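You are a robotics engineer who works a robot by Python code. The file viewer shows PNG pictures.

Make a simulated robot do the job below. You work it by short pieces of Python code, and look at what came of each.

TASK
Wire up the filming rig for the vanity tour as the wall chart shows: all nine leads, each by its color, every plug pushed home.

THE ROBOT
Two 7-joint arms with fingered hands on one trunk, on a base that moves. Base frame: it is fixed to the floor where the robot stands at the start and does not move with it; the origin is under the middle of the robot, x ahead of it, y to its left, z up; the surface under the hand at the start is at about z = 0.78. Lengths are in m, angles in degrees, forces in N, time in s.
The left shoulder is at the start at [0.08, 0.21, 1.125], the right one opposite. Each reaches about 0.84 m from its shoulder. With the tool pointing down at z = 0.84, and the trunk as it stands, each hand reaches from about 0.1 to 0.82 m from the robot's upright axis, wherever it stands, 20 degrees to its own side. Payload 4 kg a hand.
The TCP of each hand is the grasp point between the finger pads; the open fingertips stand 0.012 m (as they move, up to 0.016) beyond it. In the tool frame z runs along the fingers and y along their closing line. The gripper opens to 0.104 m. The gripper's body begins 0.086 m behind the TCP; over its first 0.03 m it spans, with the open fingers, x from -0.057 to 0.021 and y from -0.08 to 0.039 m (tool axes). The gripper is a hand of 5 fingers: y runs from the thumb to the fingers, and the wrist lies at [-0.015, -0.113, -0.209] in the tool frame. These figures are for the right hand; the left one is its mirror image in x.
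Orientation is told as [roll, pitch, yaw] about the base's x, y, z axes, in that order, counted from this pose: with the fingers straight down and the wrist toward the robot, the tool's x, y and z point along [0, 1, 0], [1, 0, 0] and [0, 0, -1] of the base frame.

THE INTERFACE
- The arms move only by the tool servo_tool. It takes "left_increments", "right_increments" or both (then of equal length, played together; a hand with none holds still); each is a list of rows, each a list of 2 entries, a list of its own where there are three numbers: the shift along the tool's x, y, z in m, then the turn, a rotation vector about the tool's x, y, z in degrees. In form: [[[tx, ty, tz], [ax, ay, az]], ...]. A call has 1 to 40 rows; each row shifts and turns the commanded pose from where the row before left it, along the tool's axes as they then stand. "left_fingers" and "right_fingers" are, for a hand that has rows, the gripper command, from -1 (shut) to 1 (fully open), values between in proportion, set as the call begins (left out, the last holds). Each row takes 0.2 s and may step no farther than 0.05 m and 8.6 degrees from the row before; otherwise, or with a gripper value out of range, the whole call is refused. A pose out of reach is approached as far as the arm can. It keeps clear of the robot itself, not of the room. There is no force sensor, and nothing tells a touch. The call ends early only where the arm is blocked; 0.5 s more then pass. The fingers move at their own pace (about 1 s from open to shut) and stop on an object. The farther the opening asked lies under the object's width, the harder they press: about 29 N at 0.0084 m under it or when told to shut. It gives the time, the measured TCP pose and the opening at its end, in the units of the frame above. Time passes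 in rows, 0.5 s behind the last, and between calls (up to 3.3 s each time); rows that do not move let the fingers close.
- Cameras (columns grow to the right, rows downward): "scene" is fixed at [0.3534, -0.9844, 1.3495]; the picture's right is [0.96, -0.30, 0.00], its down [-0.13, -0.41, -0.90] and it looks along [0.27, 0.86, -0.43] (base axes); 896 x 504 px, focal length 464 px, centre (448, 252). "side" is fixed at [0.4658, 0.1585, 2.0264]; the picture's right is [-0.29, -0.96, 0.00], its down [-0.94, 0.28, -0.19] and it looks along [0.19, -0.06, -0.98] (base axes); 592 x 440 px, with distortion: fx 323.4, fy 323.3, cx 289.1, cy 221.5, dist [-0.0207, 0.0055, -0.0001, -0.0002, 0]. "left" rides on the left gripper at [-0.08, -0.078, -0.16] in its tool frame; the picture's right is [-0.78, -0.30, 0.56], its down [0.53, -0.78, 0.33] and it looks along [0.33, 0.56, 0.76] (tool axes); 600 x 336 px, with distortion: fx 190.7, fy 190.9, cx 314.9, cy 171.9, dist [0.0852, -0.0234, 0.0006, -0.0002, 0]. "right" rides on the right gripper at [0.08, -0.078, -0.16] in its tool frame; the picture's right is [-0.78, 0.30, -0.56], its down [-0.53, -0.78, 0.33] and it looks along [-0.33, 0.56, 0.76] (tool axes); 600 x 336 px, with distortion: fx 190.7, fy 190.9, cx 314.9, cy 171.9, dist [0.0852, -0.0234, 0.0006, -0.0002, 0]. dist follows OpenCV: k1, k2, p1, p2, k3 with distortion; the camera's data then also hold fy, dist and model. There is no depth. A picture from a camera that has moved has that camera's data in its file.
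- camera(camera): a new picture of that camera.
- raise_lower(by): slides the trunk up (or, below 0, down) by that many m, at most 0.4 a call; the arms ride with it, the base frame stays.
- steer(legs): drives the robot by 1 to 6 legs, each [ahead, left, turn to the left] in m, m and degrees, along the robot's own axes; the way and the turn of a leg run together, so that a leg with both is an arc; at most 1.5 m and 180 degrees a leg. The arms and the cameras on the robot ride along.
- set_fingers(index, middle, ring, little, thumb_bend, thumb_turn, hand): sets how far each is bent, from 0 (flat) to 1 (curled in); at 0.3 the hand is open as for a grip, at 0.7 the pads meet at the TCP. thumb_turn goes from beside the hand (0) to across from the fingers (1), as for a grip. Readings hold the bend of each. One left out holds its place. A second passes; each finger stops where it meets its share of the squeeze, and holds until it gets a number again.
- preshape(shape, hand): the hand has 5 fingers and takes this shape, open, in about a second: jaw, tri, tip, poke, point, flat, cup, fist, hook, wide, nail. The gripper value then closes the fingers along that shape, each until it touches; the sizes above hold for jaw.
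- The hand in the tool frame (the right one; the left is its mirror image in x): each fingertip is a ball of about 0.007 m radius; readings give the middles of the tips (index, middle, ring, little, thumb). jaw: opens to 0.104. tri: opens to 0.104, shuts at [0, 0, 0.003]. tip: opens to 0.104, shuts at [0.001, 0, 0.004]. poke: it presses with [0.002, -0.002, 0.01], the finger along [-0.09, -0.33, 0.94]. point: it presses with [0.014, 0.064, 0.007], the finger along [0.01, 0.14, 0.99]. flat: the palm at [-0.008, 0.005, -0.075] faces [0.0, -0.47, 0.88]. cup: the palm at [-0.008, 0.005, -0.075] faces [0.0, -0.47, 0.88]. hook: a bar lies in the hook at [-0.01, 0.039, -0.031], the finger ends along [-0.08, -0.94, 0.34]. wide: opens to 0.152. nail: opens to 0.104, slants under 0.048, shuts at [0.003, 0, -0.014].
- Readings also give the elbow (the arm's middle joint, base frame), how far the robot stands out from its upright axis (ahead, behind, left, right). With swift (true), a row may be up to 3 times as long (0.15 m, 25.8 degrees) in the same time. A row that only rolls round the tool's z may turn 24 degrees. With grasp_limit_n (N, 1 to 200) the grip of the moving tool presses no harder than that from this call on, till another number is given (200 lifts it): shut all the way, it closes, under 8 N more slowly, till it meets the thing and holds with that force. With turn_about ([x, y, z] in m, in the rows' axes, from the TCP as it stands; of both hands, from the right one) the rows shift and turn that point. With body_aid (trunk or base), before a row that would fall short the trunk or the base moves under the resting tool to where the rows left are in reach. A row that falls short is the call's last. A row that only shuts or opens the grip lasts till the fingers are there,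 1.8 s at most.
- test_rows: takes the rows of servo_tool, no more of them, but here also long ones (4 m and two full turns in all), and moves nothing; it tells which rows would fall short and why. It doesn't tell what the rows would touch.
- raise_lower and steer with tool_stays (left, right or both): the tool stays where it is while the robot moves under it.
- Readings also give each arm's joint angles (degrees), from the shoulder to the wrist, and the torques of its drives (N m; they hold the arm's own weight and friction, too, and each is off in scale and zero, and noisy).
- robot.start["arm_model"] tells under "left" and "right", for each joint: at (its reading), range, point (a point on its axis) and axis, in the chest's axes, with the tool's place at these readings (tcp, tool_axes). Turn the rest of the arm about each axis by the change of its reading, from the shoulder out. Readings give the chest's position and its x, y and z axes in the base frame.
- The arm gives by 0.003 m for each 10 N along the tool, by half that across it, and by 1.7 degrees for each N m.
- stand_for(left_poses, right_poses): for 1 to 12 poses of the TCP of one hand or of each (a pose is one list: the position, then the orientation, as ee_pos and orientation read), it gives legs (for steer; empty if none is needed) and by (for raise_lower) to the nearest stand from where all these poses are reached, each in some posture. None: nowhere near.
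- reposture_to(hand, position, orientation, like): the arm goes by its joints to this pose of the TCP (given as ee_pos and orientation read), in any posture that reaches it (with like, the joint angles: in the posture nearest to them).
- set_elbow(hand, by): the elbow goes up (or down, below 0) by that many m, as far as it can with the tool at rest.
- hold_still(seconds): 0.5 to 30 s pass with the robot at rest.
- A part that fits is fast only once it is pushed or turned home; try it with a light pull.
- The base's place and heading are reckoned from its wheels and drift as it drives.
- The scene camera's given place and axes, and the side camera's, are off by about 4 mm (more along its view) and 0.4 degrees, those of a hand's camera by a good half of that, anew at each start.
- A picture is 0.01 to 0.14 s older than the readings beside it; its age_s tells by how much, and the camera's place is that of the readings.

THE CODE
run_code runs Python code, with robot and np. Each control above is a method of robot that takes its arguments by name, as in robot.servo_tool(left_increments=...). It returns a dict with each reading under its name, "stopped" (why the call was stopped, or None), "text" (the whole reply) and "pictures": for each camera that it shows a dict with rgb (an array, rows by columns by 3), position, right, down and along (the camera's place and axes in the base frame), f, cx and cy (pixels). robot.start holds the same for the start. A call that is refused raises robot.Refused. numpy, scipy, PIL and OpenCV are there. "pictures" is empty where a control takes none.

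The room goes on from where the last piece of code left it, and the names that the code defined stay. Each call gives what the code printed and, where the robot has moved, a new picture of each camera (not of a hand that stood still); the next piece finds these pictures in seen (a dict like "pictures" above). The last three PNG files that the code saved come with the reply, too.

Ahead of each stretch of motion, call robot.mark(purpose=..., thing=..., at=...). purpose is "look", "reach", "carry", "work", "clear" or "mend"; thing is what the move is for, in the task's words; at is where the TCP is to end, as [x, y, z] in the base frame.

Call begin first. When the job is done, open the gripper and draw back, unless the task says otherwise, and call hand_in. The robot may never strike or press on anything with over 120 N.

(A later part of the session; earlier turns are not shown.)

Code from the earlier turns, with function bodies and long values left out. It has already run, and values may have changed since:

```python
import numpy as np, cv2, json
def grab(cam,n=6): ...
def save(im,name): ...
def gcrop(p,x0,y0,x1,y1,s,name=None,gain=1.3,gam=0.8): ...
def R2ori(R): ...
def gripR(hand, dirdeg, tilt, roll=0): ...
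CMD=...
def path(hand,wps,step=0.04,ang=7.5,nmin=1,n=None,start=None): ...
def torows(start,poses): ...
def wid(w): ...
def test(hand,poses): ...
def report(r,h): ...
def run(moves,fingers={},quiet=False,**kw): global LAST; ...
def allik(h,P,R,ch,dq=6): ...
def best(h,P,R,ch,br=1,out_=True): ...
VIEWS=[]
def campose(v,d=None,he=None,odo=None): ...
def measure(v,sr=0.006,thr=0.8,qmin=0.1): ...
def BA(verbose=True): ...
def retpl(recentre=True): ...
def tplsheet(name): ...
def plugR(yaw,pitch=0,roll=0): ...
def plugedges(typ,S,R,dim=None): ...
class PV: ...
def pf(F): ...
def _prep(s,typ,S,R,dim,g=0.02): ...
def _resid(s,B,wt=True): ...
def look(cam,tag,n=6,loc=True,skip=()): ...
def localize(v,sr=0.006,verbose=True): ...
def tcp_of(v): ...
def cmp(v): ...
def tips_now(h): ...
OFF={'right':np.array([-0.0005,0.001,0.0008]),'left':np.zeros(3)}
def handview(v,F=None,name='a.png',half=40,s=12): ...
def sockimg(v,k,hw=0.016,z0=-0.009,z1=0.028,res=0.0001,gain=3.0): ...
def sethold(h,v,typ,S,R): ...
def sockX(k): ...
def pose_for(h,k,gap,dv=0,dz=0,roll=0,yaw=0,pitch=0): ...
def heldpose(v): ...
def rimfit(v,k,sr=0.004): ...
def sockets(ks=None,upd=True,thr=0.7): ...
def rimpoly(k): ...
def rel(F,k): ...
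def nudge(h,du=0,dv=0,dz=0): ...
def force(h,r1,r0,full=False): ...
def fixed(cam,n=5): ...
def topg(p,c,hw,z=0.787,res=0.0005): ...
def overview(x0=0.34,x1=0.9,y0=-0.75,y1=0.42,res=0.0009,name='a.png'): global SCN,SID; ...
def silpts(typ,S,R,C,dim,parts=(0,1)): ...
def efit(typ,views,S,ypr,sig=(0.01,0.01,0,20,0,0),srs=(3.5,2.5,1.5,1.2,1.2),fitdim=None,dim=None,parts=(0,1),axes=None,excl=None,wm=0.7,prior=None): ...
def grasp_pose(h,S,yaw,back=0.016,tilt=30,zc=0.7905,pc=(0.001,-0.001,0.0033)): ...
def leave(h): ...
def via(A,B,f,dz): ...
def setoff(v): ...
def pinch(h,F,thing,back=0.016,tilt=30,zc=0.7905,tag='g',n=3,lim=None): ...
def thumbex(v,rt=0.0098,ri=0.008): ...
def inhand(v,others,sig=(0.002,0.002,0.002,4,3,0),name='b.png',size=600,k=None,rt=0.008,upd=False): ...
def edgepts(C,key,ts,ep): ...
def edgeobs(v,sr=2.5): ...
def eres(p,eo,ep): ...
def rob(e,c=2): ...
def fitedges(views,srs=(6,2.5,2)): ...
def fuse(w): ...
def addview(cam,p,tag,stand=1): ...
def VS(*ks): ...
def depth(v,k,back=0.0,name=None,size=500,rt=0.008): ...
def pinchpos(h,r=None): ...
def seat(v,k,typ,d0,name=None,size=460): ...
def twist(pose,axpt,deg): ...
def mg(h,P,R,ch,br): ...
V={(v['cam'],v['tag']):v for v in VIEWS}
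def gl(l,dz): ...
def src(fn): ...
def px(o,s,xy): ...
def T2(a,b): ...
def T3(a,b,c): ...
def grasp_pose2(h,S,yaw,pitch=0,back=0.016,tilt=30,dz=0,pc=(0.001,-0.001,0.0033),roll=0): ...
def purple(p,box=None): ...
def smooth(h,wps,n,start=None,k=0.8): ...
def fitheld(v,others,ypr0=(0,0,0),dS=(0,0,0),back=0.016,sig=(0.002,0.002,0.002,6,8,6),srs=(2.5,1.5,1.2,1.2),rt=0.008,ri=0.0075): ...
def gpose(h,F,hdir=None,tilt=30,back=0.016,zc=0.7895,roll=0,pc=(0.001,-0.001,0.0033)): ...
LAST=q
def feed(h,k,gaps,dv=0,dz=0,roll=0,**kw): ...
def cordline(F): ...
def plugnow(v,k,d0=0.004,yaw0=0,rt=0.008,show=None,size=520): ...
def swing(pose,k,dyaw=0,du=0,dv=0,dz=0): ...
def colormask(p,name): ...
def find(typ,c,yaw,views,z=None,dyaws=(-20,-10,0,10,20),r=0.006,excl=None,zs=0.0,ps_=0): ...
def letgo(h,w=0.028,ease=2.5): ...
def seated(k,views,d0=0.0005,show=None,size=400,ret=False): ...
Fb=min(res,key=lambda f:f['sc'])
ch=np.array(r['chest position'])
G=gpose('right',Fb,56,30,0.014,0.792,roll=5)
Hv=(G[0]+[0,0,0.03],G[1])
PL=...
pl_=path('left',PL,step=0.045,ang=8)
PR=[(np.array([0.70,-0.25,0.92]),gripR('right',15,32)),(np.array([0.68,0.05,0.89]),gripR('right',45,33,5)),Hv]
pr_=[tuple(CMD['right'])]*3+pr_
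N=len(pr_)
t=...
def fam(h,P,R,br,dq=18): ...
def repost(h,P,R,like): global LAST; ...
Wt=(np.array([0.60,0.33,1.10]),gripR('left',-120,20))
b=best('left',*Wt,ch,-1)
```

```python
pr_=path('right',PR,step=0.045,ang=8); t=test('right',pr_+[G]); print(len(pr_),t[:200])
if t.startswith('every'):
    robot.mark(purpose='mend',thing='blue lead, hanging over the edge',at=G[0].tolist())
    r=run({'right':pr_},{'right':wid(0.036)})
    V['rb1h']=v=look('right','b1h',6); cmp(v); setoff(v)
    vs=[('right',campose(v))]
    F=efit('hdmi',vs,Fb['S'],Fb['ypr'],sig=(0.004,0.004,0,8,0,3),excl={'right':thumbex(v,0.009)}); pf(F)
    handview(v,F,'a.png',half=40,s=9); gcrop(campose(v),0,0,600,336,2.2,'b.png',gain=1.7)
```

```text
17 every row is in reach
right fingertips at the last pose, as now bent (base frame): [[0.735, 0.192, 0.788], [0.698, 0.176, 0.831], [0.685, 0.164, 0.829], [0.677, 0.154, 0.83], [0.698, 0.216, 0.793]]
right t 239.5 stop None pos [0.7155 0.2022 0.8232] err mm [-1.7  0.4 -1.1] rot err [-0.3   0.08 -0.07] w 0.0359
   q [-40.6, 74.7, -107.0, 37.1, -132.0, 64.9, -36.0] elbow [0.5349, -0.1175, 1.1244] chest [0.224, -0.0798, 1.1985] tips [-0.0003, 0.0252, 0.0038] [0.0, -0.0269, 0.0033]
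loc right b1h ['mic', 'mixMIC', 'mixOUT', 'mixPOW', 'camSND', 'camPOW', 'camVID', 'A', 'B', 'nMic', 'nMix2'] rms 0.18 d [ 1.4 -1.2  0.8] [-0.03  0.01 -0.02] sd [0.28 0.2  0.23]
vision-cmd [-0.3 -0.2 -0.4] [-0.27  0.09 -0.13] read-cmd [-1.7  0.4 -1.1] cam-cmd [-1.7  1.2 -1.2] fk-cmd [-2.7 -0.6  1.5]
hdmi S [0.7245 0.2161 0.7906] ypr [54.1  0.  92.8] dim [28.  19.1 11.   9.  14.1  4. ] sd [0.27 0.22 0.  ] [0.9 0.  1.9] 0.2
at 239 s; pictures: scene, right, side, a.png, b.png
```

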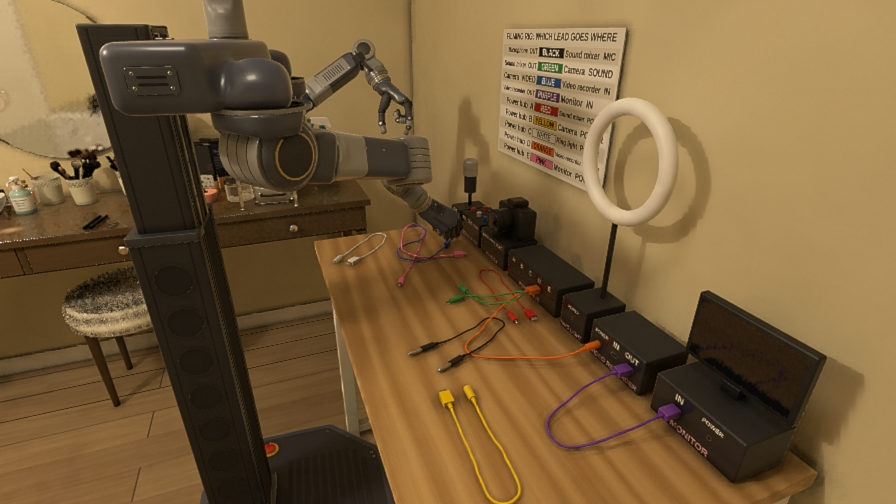

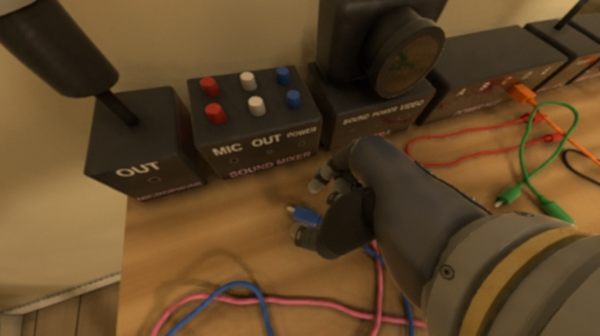

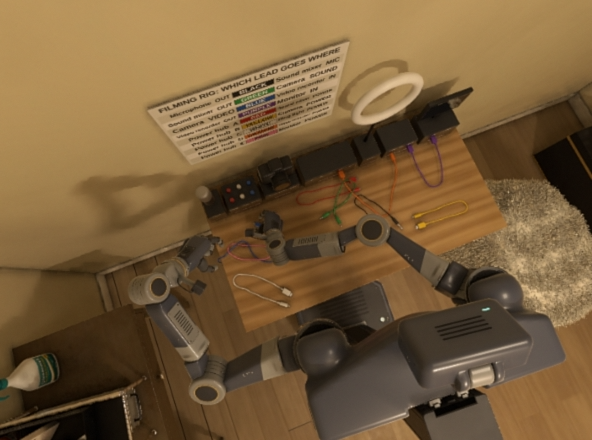

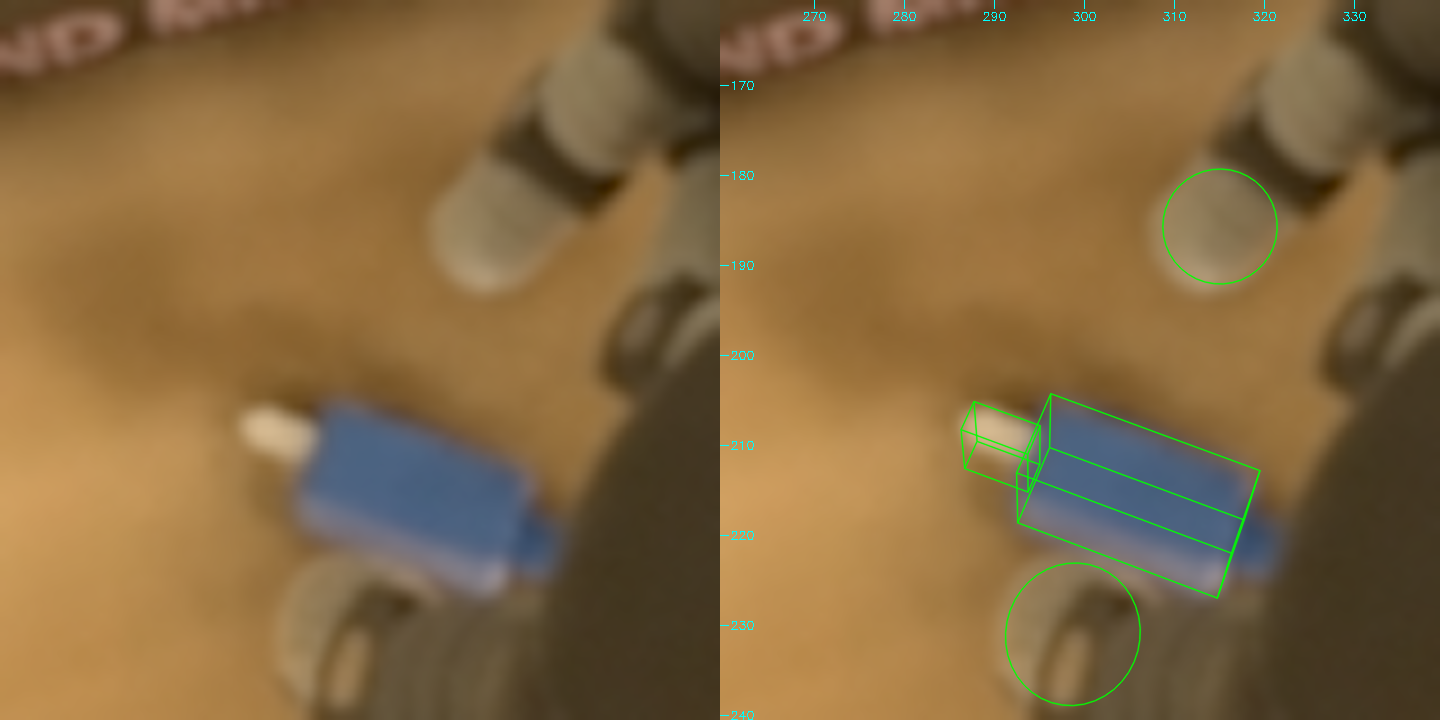

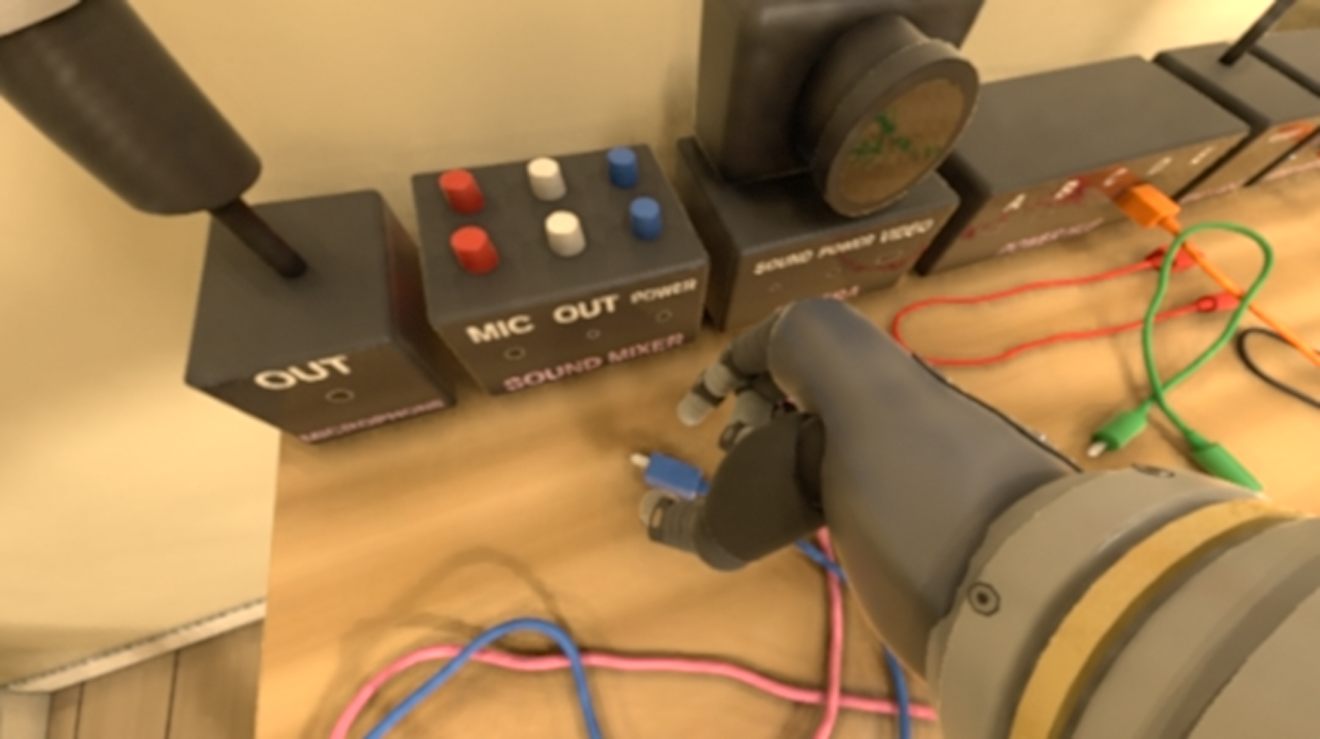

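```python
G=gpose('right',F,55,30,0.014,0.7915,roll=3)
r=run({'right':path('right',[(G[0]+[0,0,0.008],G[1]),G],n=3)},quiet=True)
r=run({'right':[G]*3},{'right':-1})
V['rb1g']=v=look('right','b1g',8); cmp(v); handview(v,F,'a.png',half=30,s=10)
W=[(G[0]+[-0.006,-0.008,0.035],G[1]),(np.array([0.62,0.10,0.86]),gripR('right',5,25)),(np.array([0.52,-0.02,0.86]),gripR('right',-50,22)),(np.array([0.47,-0.16,0.85]),gripR('right',-85,22))]
pp=path('right',W,step=0.035,ang=8); t=test('right',pp); print(len(pp),t[:100])
if t.startswith('every') and r['right_width']>0.002:
    robot.mark(purpose='mend',thing='blue lead, back onto the table',at=[0.47,-0.55,0.80])
    r=run({'right':pp})
    pl=grab('left',2); gcrop(pl,280,100,520,336,5,'b.png')
    v=look('right','b1m',2,loc=False); handview(v,None,'c.png',half=30,s=8)
```

```text
right t 242.7 stop None pos [0.7157 0.202  0.794 ] err mm [-0.4 -0.2 -0.2] rot err [-0.33  0.23  0.02] w 0.0049
   q [-45.5, 70.9, -108.0, 29.1, -132.9, 62.7, -35.0] elbow [0.5139, -0.1025, 1.1054] chest [0.224, -0.0798, 1.1985] tips [0.0013, 0.0079, 0.0038] [0.0003, -0.012, 0.0027]
loc right b1g ['mixMIC', 'mixOUT', 'mixPOW', 'camSND', 'camPOW', 'camVID', 'A', 'B', 'nMic', 'nMix2', 'nCam'] rms 0.20 d [ 0.5 -1.   0.1] [ 0.    0.   -0.04] sd [0.26 0.18 0.23]
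vision-cmd [-0.1 -0.1  0.1] [-0.28  0.21 -0.15] read-cmd [-0.4 -0.2 -0.2] cam-cmd [-0.6  0.9  0. ] fk-cmd [-2.9 -0.4  1.4]
20 every row is in reach
right fingertips at the last pose, as now bent (base frame): [[0.461, -0.162, 
right t 247.9 stop None pos [ 0.4699 -0.1575  0.8529] err mm [-0.1  2.5  2.9] rot err [-0.51  0.06 -0.1 ] w 0.0049
   q [3.6, 81.5, -115.4, 90.6, -64.3, 90.0, 85.6] elbow [0.5969, -0.3326, 1.1626] chest [0.2257, -0.0795, 1.1998] tips [0.0025, 0.0076, 0.005] [-0.005, -0.0111, 0.0013]
at 249 s; pictures: scene, right, side, a.png, b.png, c.png
```

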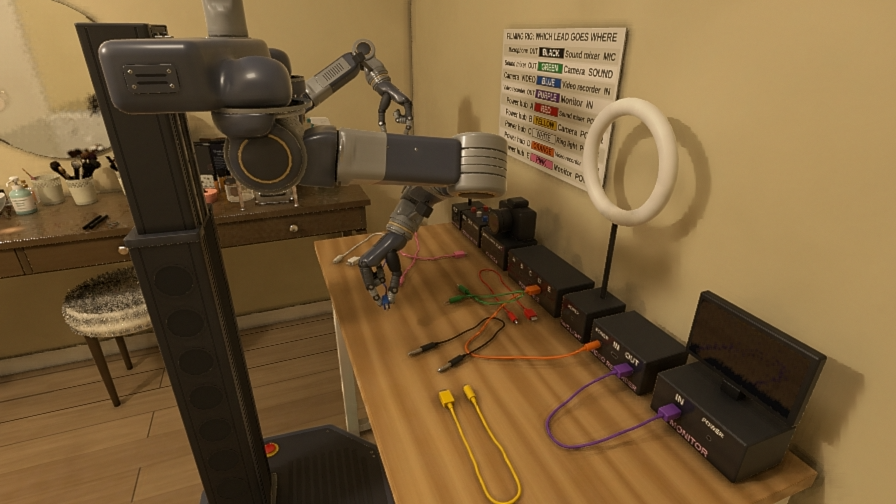

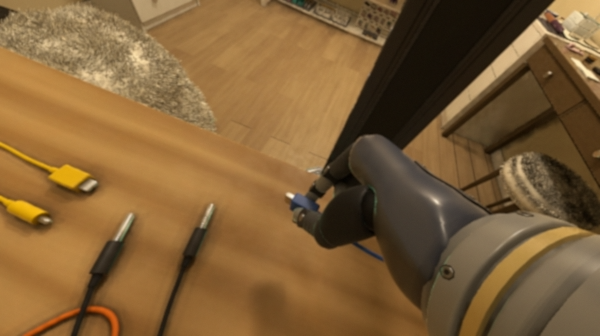

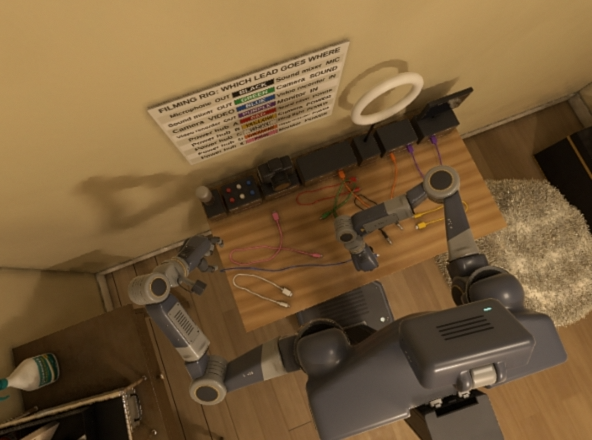

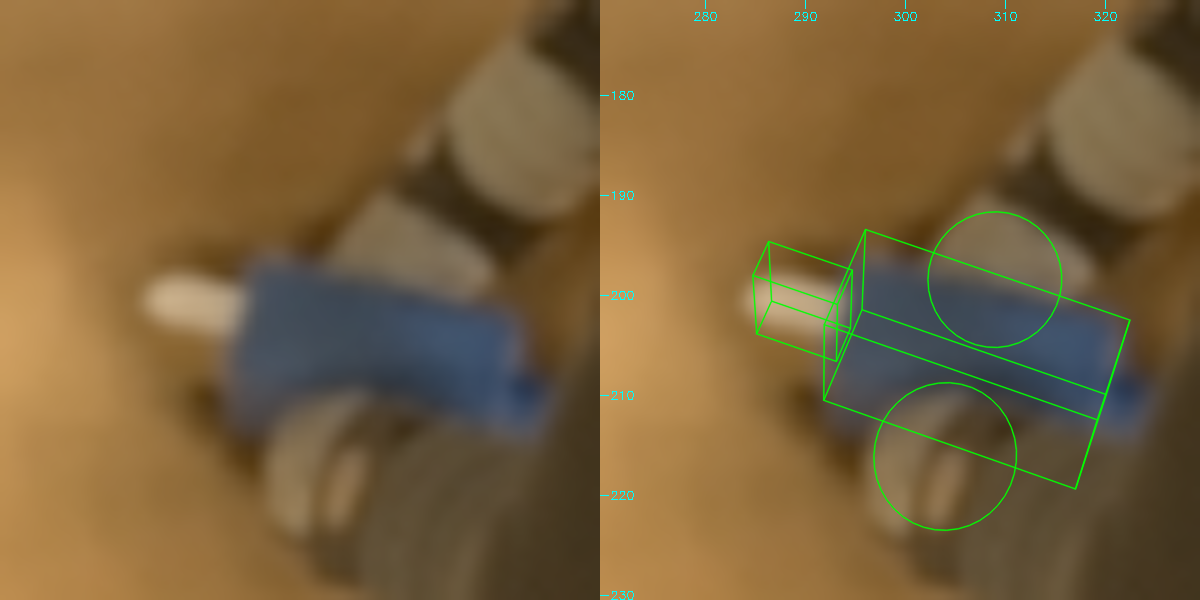

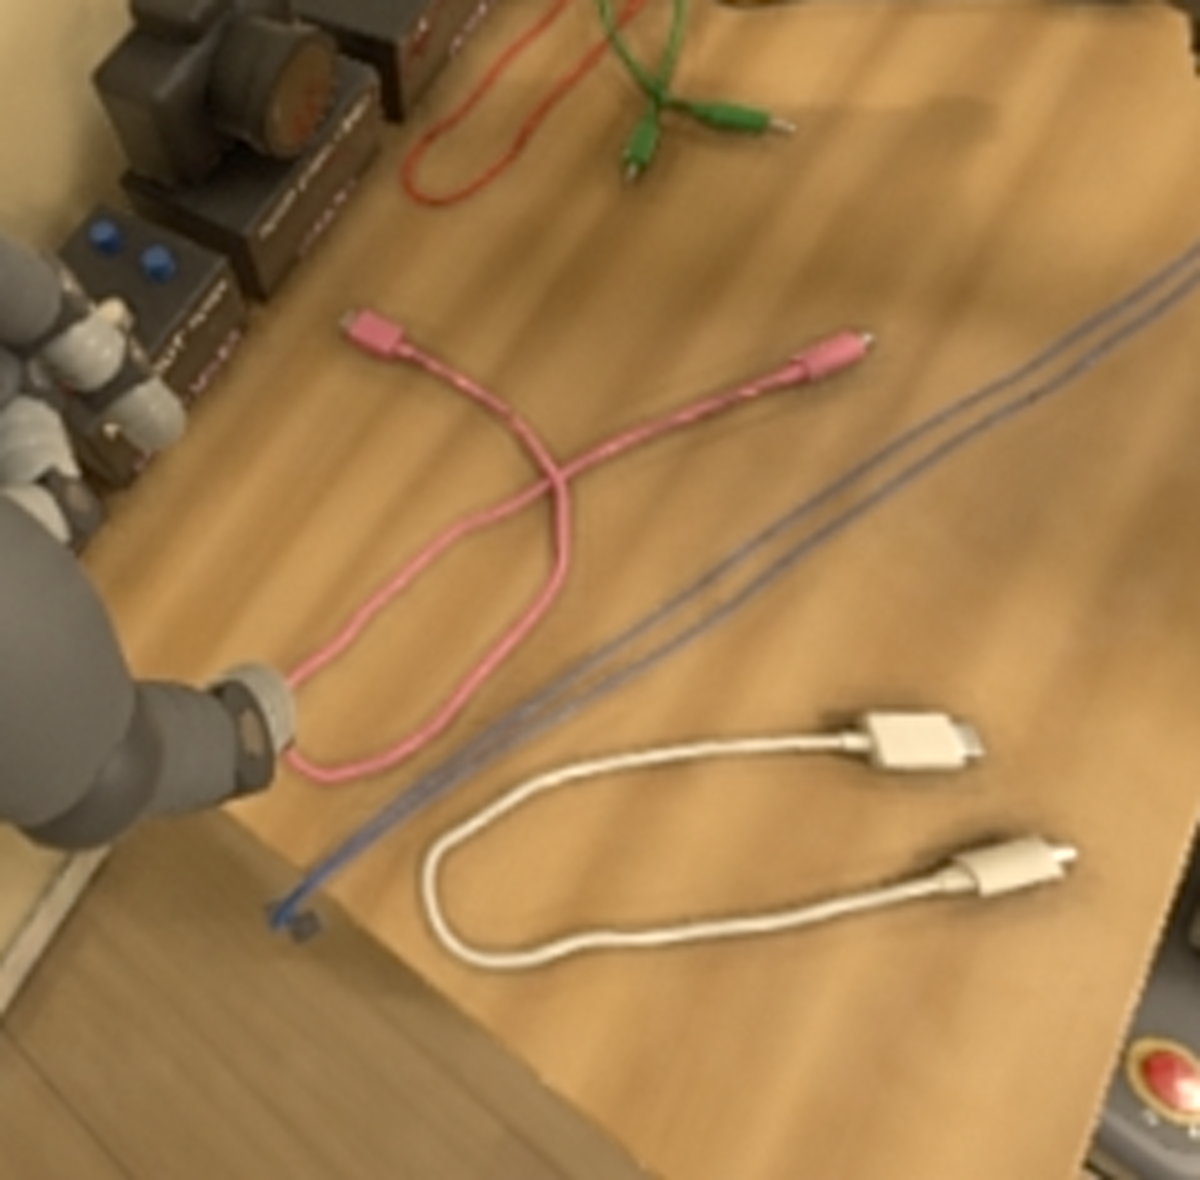

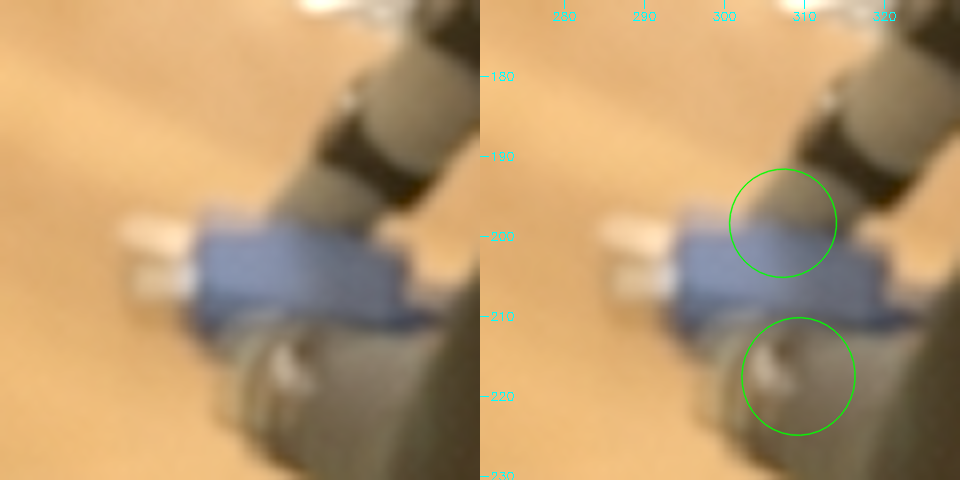

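```python
W=[(np.array([0.465,-0.32,0.83]),gripR('right',-90,22,5)),(np.array([0.468,-0.48,0.82]),gripR('right',-90,22,22)),(np.array([0.475,-0.58,0.802]),gripR('right',-88,22,40))]
pp=path('right',W,step=0.04,ang=8); t=test('right',pp); print(len(pp),t[:300])
if not t.startswith('every'):
    W=[(np.array([0.465,-0.32,0.83]),gripR('right',-90,22,0)),(np.array([0.47,-0.52,0.81]),gripR('right',-90,22,0))]
    pp=path('right',W,step=0.04,ang=8)
r=run({'right':pp})
pl=grab('left',1); gcrop(pl,280,0,600,336,3.5,'b.png')
v=look('right','b1e',1,loc=False); handview(v,None,'c.png',half=30,s=8)
```

```text
12 every row is in reach
right fingertips at the last pose, as now bent (base frame): [[0.471, -0.583, 0.797], [0.441, -0.55, 0.844], [0.442, -0.532, 0.845], [0.443, -0.519, 0.847], [0.486, -0.581, 0.81]]
right t 256.4 stop None pos [ 0.473  -0.5787  0.8043] err mm [-2.   1.3  2.3] rot err [-0.16  0.09  0.17] w 0.0002
   q [97.1, 94.4, -140.3, 113.6, -132.3, 50.7, 50.2] elbow [0.2512, -0.5848, 1.2353] chest [0.2236, -0.0822, 1.1992] tips [0.0032, -0.0064, -0.0006] [0.0149, 0.008, -0.0039]
at 258 s; pictures: scene, right, side, b.png, c.png
```

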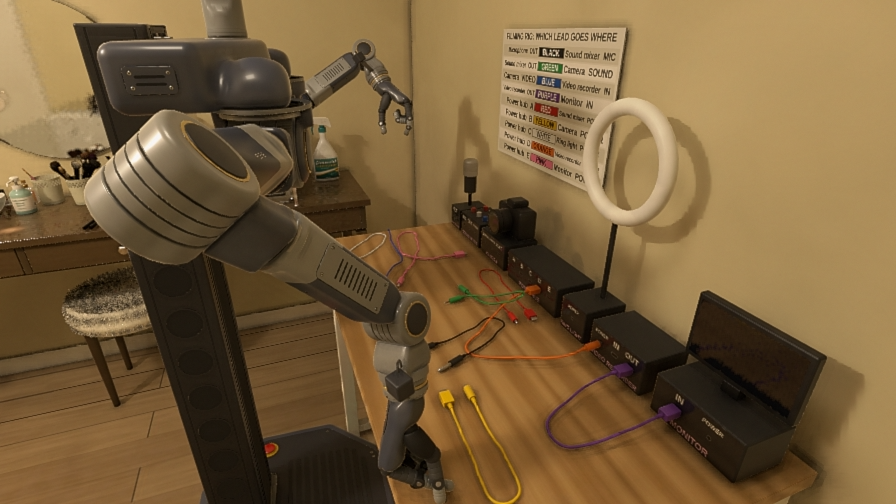

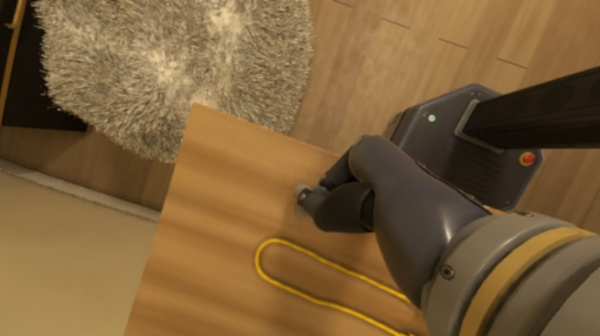

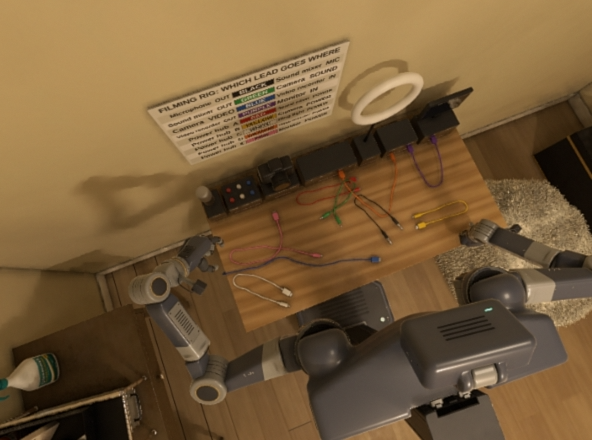

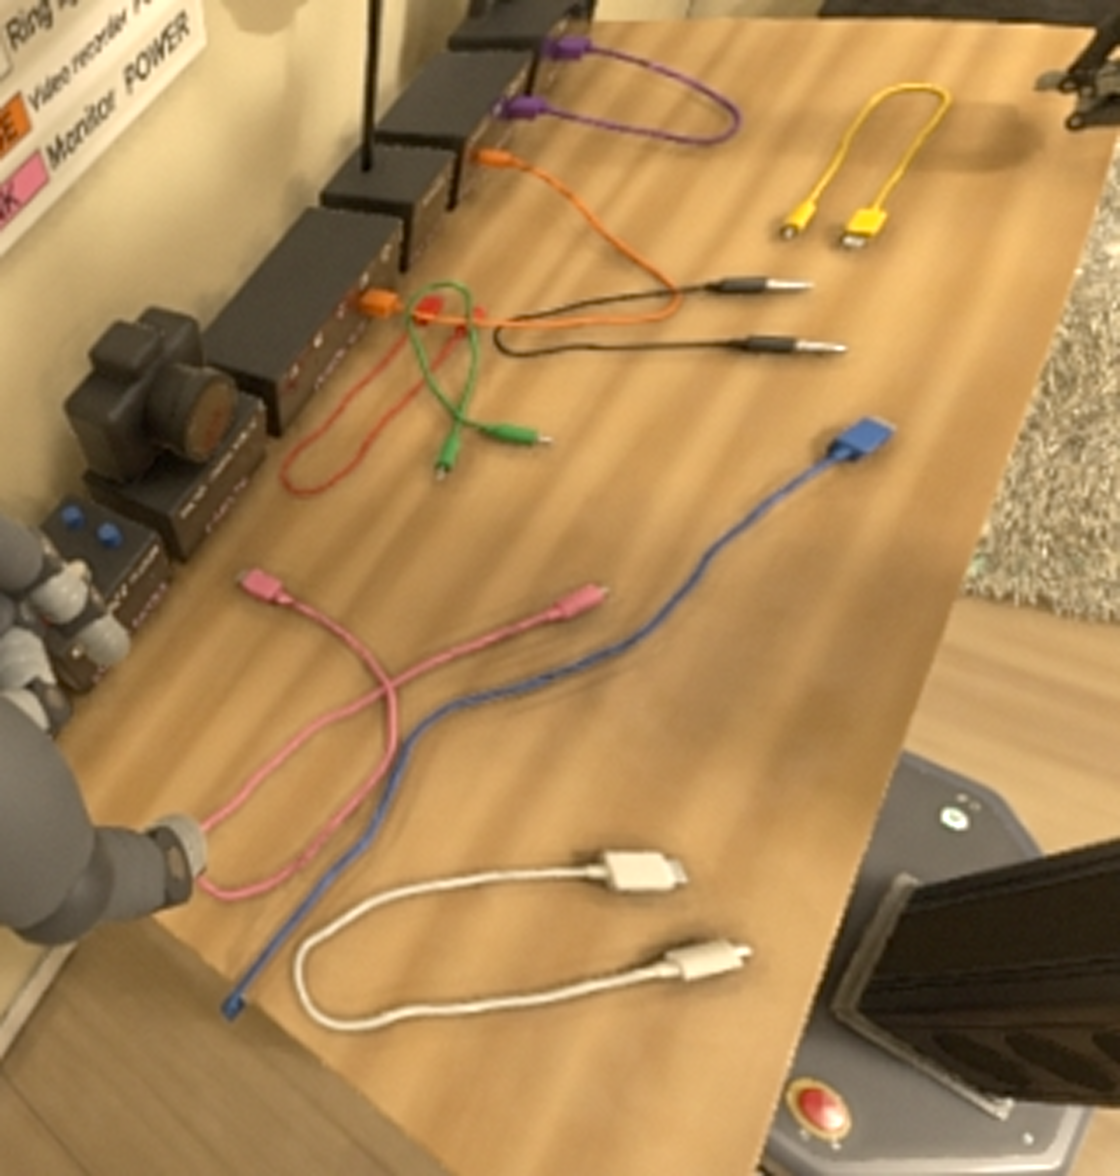

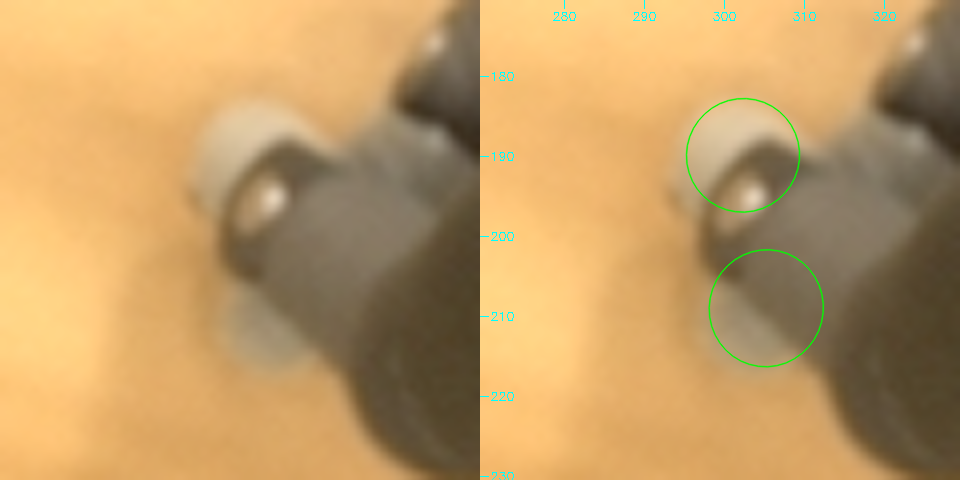

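```python
pa_=grab('left',4); robot.hold_still(seconds=4); V['lwait']=vl=look('left','wait',8); pl=campose(vl)
save(np.hstack([gcrop(q_,440,100,560,170,6) for q_ in (pa_,pl)]),'b.png')
d_=np.abs(pa_['f32']-pl['f32']).max(2); print(np.percentile(d_[100:140,500:545],[50,99,100]))
overview(0.34,0.86,-0.66,0.44,0.0008,'a.png')
```

```text
loc left wait ['mixPOW', 'camSND', 'camPOW', 'A'] rms 0.11 d [-0.1  0.3  0.4] [-0.01 -0.01 -0.03] sd [0.76 0.71 0.84]
[0.875 3.    8.375]
at 262 s; pictures: scene, side, b.png, a.png
```

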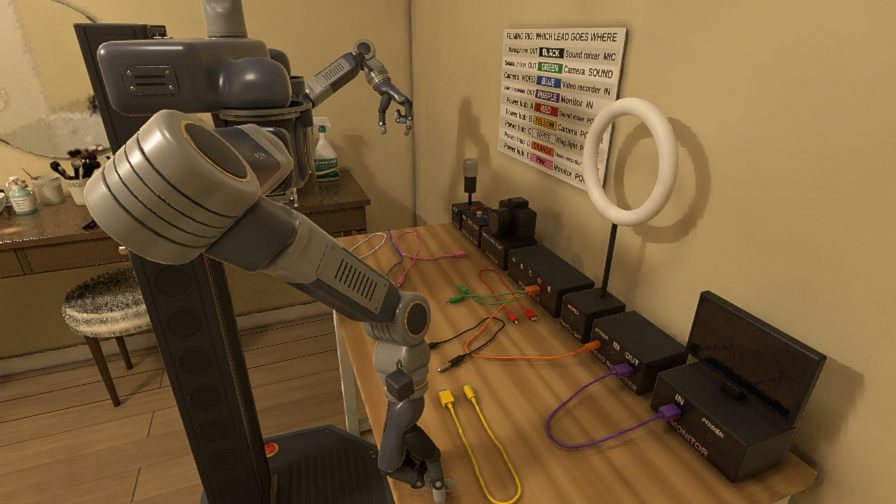

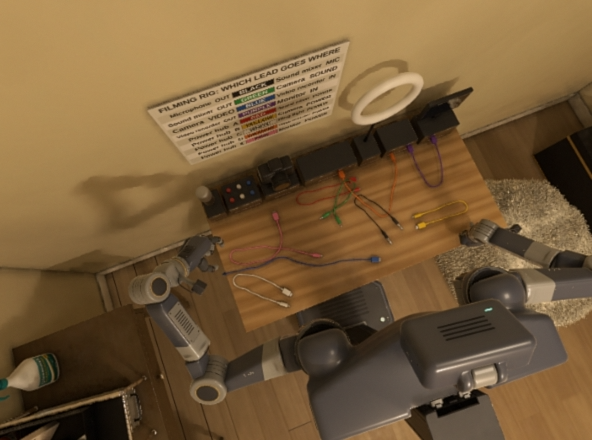

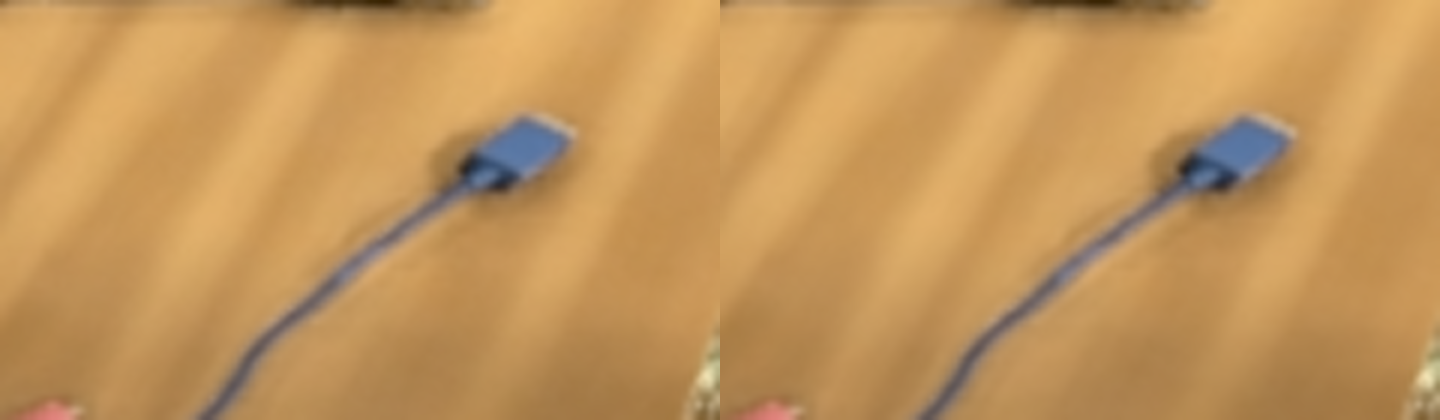

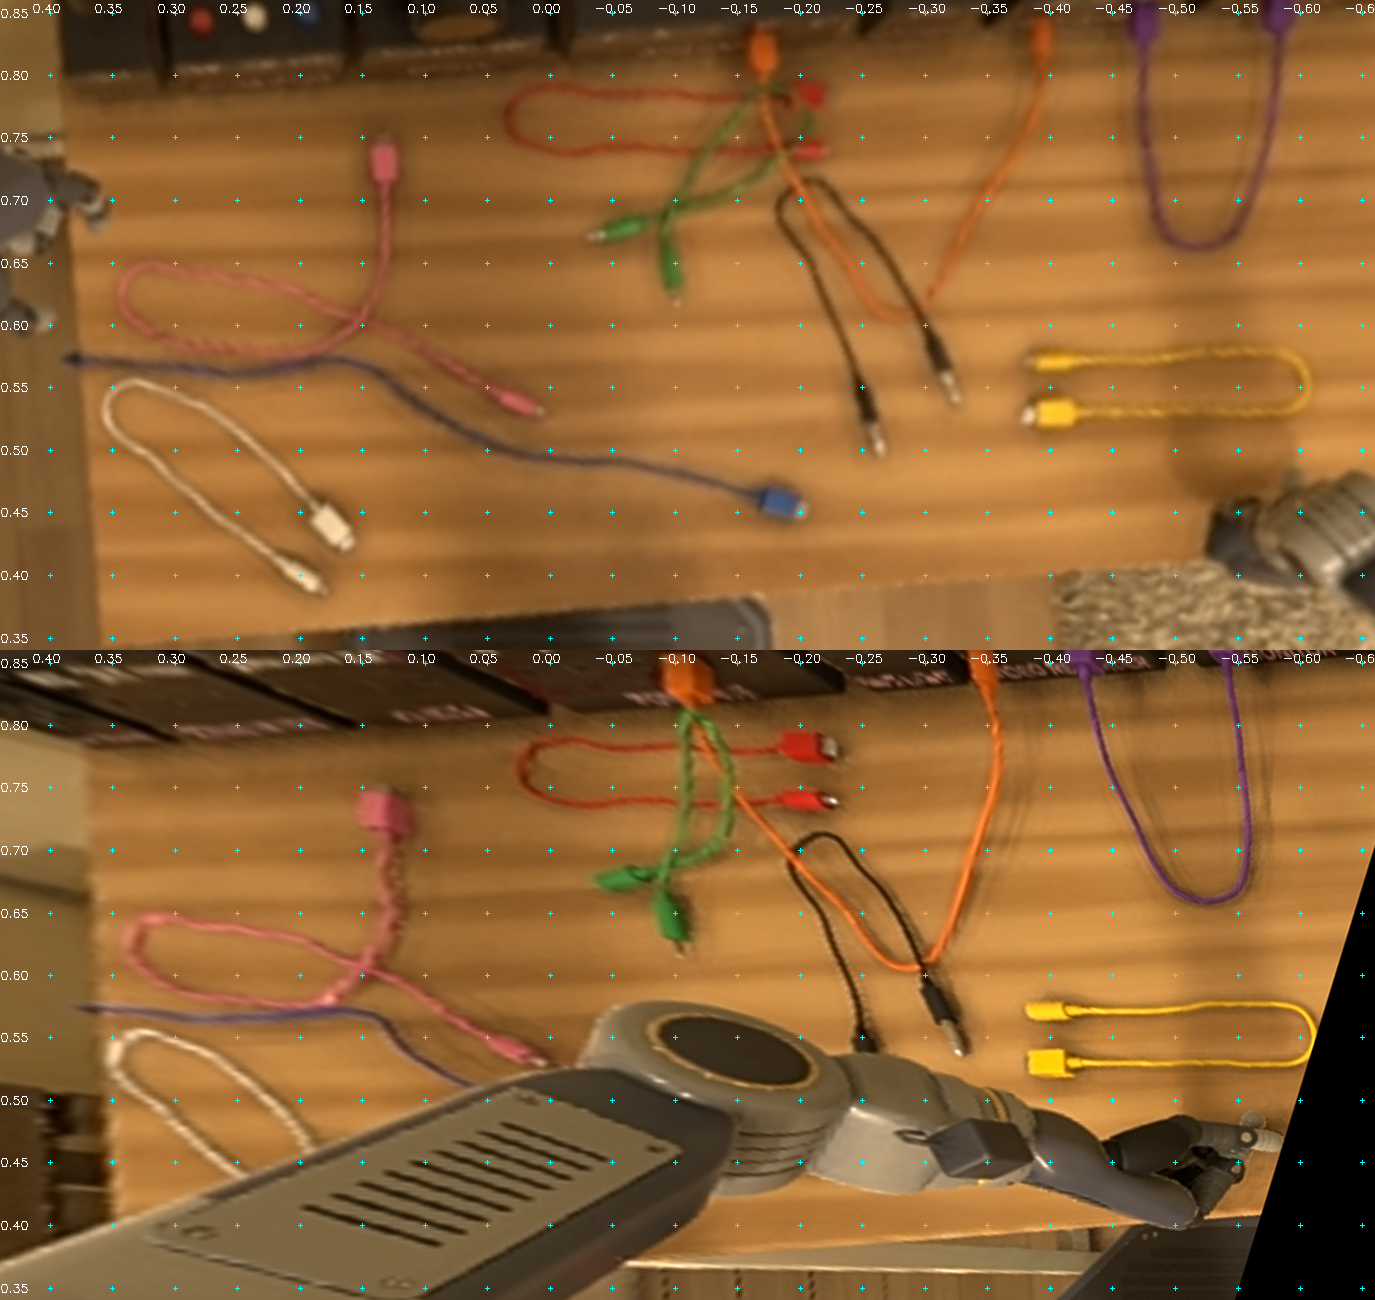

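```python
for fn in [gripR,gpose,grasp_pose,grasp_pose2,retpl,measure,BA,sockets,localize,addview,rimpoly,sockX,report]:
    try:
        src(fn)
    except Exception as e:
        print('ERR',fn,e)
print([(v['cam'],v['tag'],len(v['obs'])) for v in VIEWS])
overview()
```

```text
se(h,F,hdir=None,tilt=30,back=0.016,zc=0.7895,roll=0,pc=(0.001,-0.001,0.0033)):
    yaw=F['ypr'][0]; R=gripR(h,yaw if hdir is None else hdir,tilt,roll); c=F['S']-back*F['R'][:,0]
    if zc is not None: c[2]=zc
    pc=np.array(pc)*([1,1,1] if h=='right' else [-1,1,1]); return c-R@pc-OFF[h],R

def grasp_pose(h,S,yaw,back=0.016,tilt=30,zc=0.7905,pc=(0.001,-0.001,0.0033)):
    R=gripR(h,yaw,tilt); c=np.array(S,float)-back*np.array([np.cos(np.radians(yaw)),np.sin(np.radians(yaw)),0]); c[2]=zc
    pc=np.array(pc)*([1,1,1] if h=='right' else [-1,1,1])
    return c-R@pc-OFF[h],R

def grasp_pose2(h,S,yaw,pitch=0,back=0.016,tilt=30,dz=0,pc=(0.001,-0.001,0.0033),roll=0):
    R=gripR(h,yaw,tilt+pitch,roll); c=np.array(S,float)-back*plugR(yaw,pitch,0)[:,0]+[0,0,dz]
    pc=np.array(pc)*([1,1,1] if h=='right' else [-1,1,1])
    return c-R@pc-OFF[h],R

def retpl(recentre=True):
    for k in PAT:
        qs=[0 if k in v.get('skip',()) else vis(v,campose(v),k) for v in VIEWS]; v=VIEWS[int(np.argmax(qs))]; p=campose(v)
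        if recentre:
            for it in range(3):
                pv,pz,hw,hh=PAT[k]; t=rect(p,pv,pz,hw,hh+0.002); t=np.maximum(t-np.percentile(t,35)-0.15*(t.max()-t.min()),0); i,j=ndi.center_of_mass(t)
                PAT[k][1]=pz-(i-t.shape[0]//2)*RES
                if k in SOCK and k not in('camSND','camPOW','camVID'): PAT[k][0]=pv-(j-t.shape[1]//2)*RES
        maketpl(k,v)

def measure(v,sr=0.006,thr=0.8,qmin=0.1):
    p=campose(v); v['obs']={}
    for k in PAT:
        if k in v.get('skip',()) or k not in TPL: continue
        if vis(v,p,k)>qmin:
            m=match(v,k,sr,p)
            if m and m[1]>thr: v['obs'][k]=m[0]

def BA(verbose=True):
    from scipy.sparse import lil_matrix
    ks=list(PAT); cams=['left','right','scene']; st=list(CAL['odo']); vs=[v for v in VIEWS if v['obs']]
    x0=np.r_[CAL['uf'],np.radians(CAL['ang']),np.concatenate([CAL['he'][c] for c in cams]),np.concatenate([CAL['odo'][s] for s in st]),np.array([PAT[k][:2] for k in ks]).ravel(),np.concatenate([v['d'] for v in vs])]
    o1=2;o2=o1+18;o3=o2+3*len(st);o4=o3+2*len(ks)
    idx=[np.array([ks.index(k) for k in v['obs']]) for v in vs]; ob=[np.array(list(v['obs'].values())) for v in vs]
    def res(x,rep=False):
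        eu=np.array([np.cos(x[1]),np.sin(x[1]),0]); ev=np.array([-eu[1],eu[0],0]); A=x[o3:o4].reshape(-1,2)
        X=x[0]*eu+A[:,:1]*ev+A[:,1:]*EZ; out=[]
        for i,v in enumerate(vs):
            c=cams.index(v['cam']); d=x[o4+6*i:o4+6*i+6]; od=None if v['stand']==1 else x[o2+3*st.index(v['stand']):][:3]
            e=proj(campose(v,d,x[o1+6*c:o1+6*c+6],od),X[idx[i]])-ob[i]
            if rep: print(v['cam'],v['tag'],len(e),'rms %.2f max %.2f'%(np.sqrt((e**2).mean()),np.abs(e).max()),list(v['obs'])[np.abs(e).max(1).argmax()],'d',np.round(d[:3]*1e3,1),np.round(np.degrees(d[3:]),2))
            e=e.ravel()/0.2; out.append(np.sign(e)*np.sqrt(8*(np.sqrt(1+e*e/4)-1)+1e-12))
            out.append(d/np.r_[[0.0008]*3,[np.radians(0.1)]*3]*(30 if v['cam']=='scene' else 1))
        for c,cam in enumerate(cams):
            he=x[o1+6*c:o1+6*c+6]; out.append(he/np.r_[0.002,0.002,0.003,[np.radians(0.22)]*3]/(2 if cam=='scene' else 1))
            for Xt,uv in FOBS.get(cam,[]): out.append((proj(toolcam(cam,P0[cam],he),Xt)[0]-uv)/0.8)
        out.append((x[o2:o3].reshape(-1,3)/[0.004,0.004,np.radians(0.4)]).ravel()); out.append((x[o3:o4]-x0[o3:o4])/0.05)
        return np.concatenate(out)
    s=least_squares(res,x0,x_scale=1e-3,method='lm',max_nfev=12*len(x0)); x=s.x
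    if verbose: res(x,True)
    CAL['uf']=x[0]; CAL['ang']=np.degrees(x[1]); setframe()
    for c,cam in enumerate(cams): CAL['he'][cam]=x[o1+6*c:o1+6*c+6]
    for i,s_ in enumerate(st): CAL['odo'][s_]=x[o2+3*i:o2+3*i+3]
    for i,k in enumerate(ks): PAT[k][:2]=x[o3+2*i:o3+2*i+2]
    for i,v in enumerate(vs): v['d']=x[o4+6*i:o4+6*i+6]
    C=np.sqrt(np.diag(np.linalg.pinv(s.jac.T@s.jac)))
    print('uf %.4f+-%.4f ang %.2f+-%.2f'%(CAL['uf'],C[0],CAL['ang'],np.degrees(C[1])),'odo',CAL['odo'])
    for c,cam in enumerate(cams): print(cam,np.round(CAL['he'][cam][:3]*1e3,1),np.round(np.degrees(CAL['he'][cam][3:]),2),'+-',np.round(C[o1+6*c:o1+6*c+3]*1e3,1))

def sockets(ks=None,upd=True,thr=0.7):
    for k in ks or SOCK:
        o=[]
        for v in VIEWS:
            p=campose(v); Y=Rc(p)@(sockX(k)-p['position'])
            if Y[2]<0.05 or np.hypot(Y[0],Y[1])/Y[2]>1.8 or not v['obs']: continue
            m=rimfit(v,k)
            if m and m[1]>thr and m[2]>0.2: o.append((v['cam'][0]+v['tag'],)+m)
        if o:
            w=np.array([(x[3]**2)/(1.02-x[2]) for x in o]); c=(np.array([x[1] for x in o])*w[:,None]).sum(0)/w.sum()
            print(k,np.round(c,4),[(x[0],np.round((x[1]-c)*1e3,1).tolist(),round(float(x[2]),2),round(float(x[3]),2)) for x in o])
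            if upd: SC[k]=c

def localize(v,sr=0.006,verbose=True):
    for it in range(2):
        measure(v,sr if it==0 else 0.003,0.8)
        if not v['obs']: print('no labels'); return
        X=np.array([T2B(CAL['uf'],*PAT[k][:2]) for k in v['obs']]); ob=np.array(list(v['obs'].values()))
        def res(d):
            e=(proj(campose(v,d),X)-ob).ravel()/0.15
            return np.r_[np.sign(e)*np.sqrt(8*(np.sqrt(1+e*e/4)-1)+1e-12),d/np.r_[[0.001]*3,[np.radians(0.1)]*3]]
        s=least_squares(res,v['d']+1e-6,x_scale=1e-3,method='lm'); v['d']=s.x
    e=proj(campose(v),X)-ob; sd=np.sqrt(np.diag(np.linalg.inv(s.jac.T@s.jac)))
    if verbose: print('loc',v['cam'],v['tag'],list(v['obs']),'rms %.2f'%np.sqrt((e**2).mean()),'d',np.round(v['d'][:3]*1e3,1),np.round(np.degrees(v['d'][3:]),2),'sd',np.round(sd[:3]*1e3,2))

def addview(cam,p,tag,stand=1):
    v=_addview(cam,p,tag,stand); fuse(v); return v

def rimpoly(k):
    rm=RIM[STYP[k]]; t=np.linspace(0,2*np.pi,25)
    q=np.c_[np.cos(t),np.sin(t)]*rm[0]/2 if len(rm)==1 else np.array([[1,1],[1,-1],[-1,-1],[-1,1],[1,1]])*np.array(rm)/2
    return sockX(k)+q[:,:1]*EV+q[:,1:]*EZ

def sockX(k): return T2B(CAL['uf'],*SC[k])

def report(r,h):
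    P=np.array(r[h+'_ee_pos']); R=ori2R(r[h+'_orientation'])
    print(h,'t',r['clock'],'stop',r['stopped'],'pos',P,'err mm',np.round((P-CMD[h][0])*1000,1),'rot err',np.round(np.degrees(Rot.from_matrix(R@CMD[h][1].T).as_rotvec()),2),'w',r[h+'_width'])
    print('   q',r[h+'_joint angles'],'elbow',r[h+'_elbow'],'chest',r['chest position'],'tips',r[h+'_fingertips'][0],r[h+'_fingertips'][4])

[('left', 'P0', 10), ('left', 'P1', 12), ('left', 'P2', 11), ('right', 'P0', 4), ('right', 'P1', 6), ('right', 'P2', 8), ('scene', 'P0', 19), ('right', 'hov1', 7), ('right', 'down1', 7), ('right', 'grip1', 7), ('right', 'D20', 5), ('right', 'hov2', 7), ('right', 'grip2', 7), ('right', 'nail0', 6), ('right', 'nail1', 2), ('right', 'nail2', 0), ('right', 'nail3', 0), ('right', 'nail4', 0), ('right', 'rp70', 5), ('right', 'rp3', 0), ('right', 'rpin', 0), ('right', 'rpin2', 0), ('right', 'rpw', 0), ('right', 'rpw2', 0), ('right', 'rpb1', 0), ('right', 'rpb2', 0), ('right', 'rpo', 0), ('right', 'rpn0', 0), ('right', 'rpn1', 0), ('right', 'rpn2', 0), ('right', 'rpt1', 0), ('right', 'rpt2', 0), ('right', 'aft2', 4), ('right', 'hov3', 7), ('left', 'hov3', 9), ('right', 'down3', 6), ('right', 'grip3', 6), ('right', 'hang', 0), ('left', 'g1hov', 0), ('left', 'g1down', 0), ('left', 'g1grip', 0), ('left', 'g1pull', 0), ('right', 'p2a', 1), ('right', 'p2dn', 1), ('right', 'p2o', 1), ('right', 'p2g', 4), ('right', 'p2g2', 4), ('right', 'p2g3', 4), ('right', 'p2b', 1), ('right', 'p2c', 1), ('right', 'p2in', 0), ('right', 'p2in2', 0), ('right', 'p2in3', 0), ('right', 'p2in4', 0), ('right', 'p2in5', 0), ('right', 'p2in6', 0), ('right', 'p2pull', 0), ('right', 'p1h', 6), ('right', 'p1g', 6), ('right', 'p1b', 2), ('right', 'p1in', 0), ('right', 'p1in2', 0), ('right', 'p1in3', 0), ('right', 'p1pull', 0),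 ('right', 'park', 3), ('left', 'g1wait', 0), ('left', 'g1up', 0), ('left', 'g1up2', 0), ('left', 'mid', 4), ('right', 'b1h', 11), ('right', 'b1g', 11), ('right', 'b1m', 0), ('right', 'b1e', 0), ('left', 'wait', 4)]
at 262 s; pictures: a.png
```

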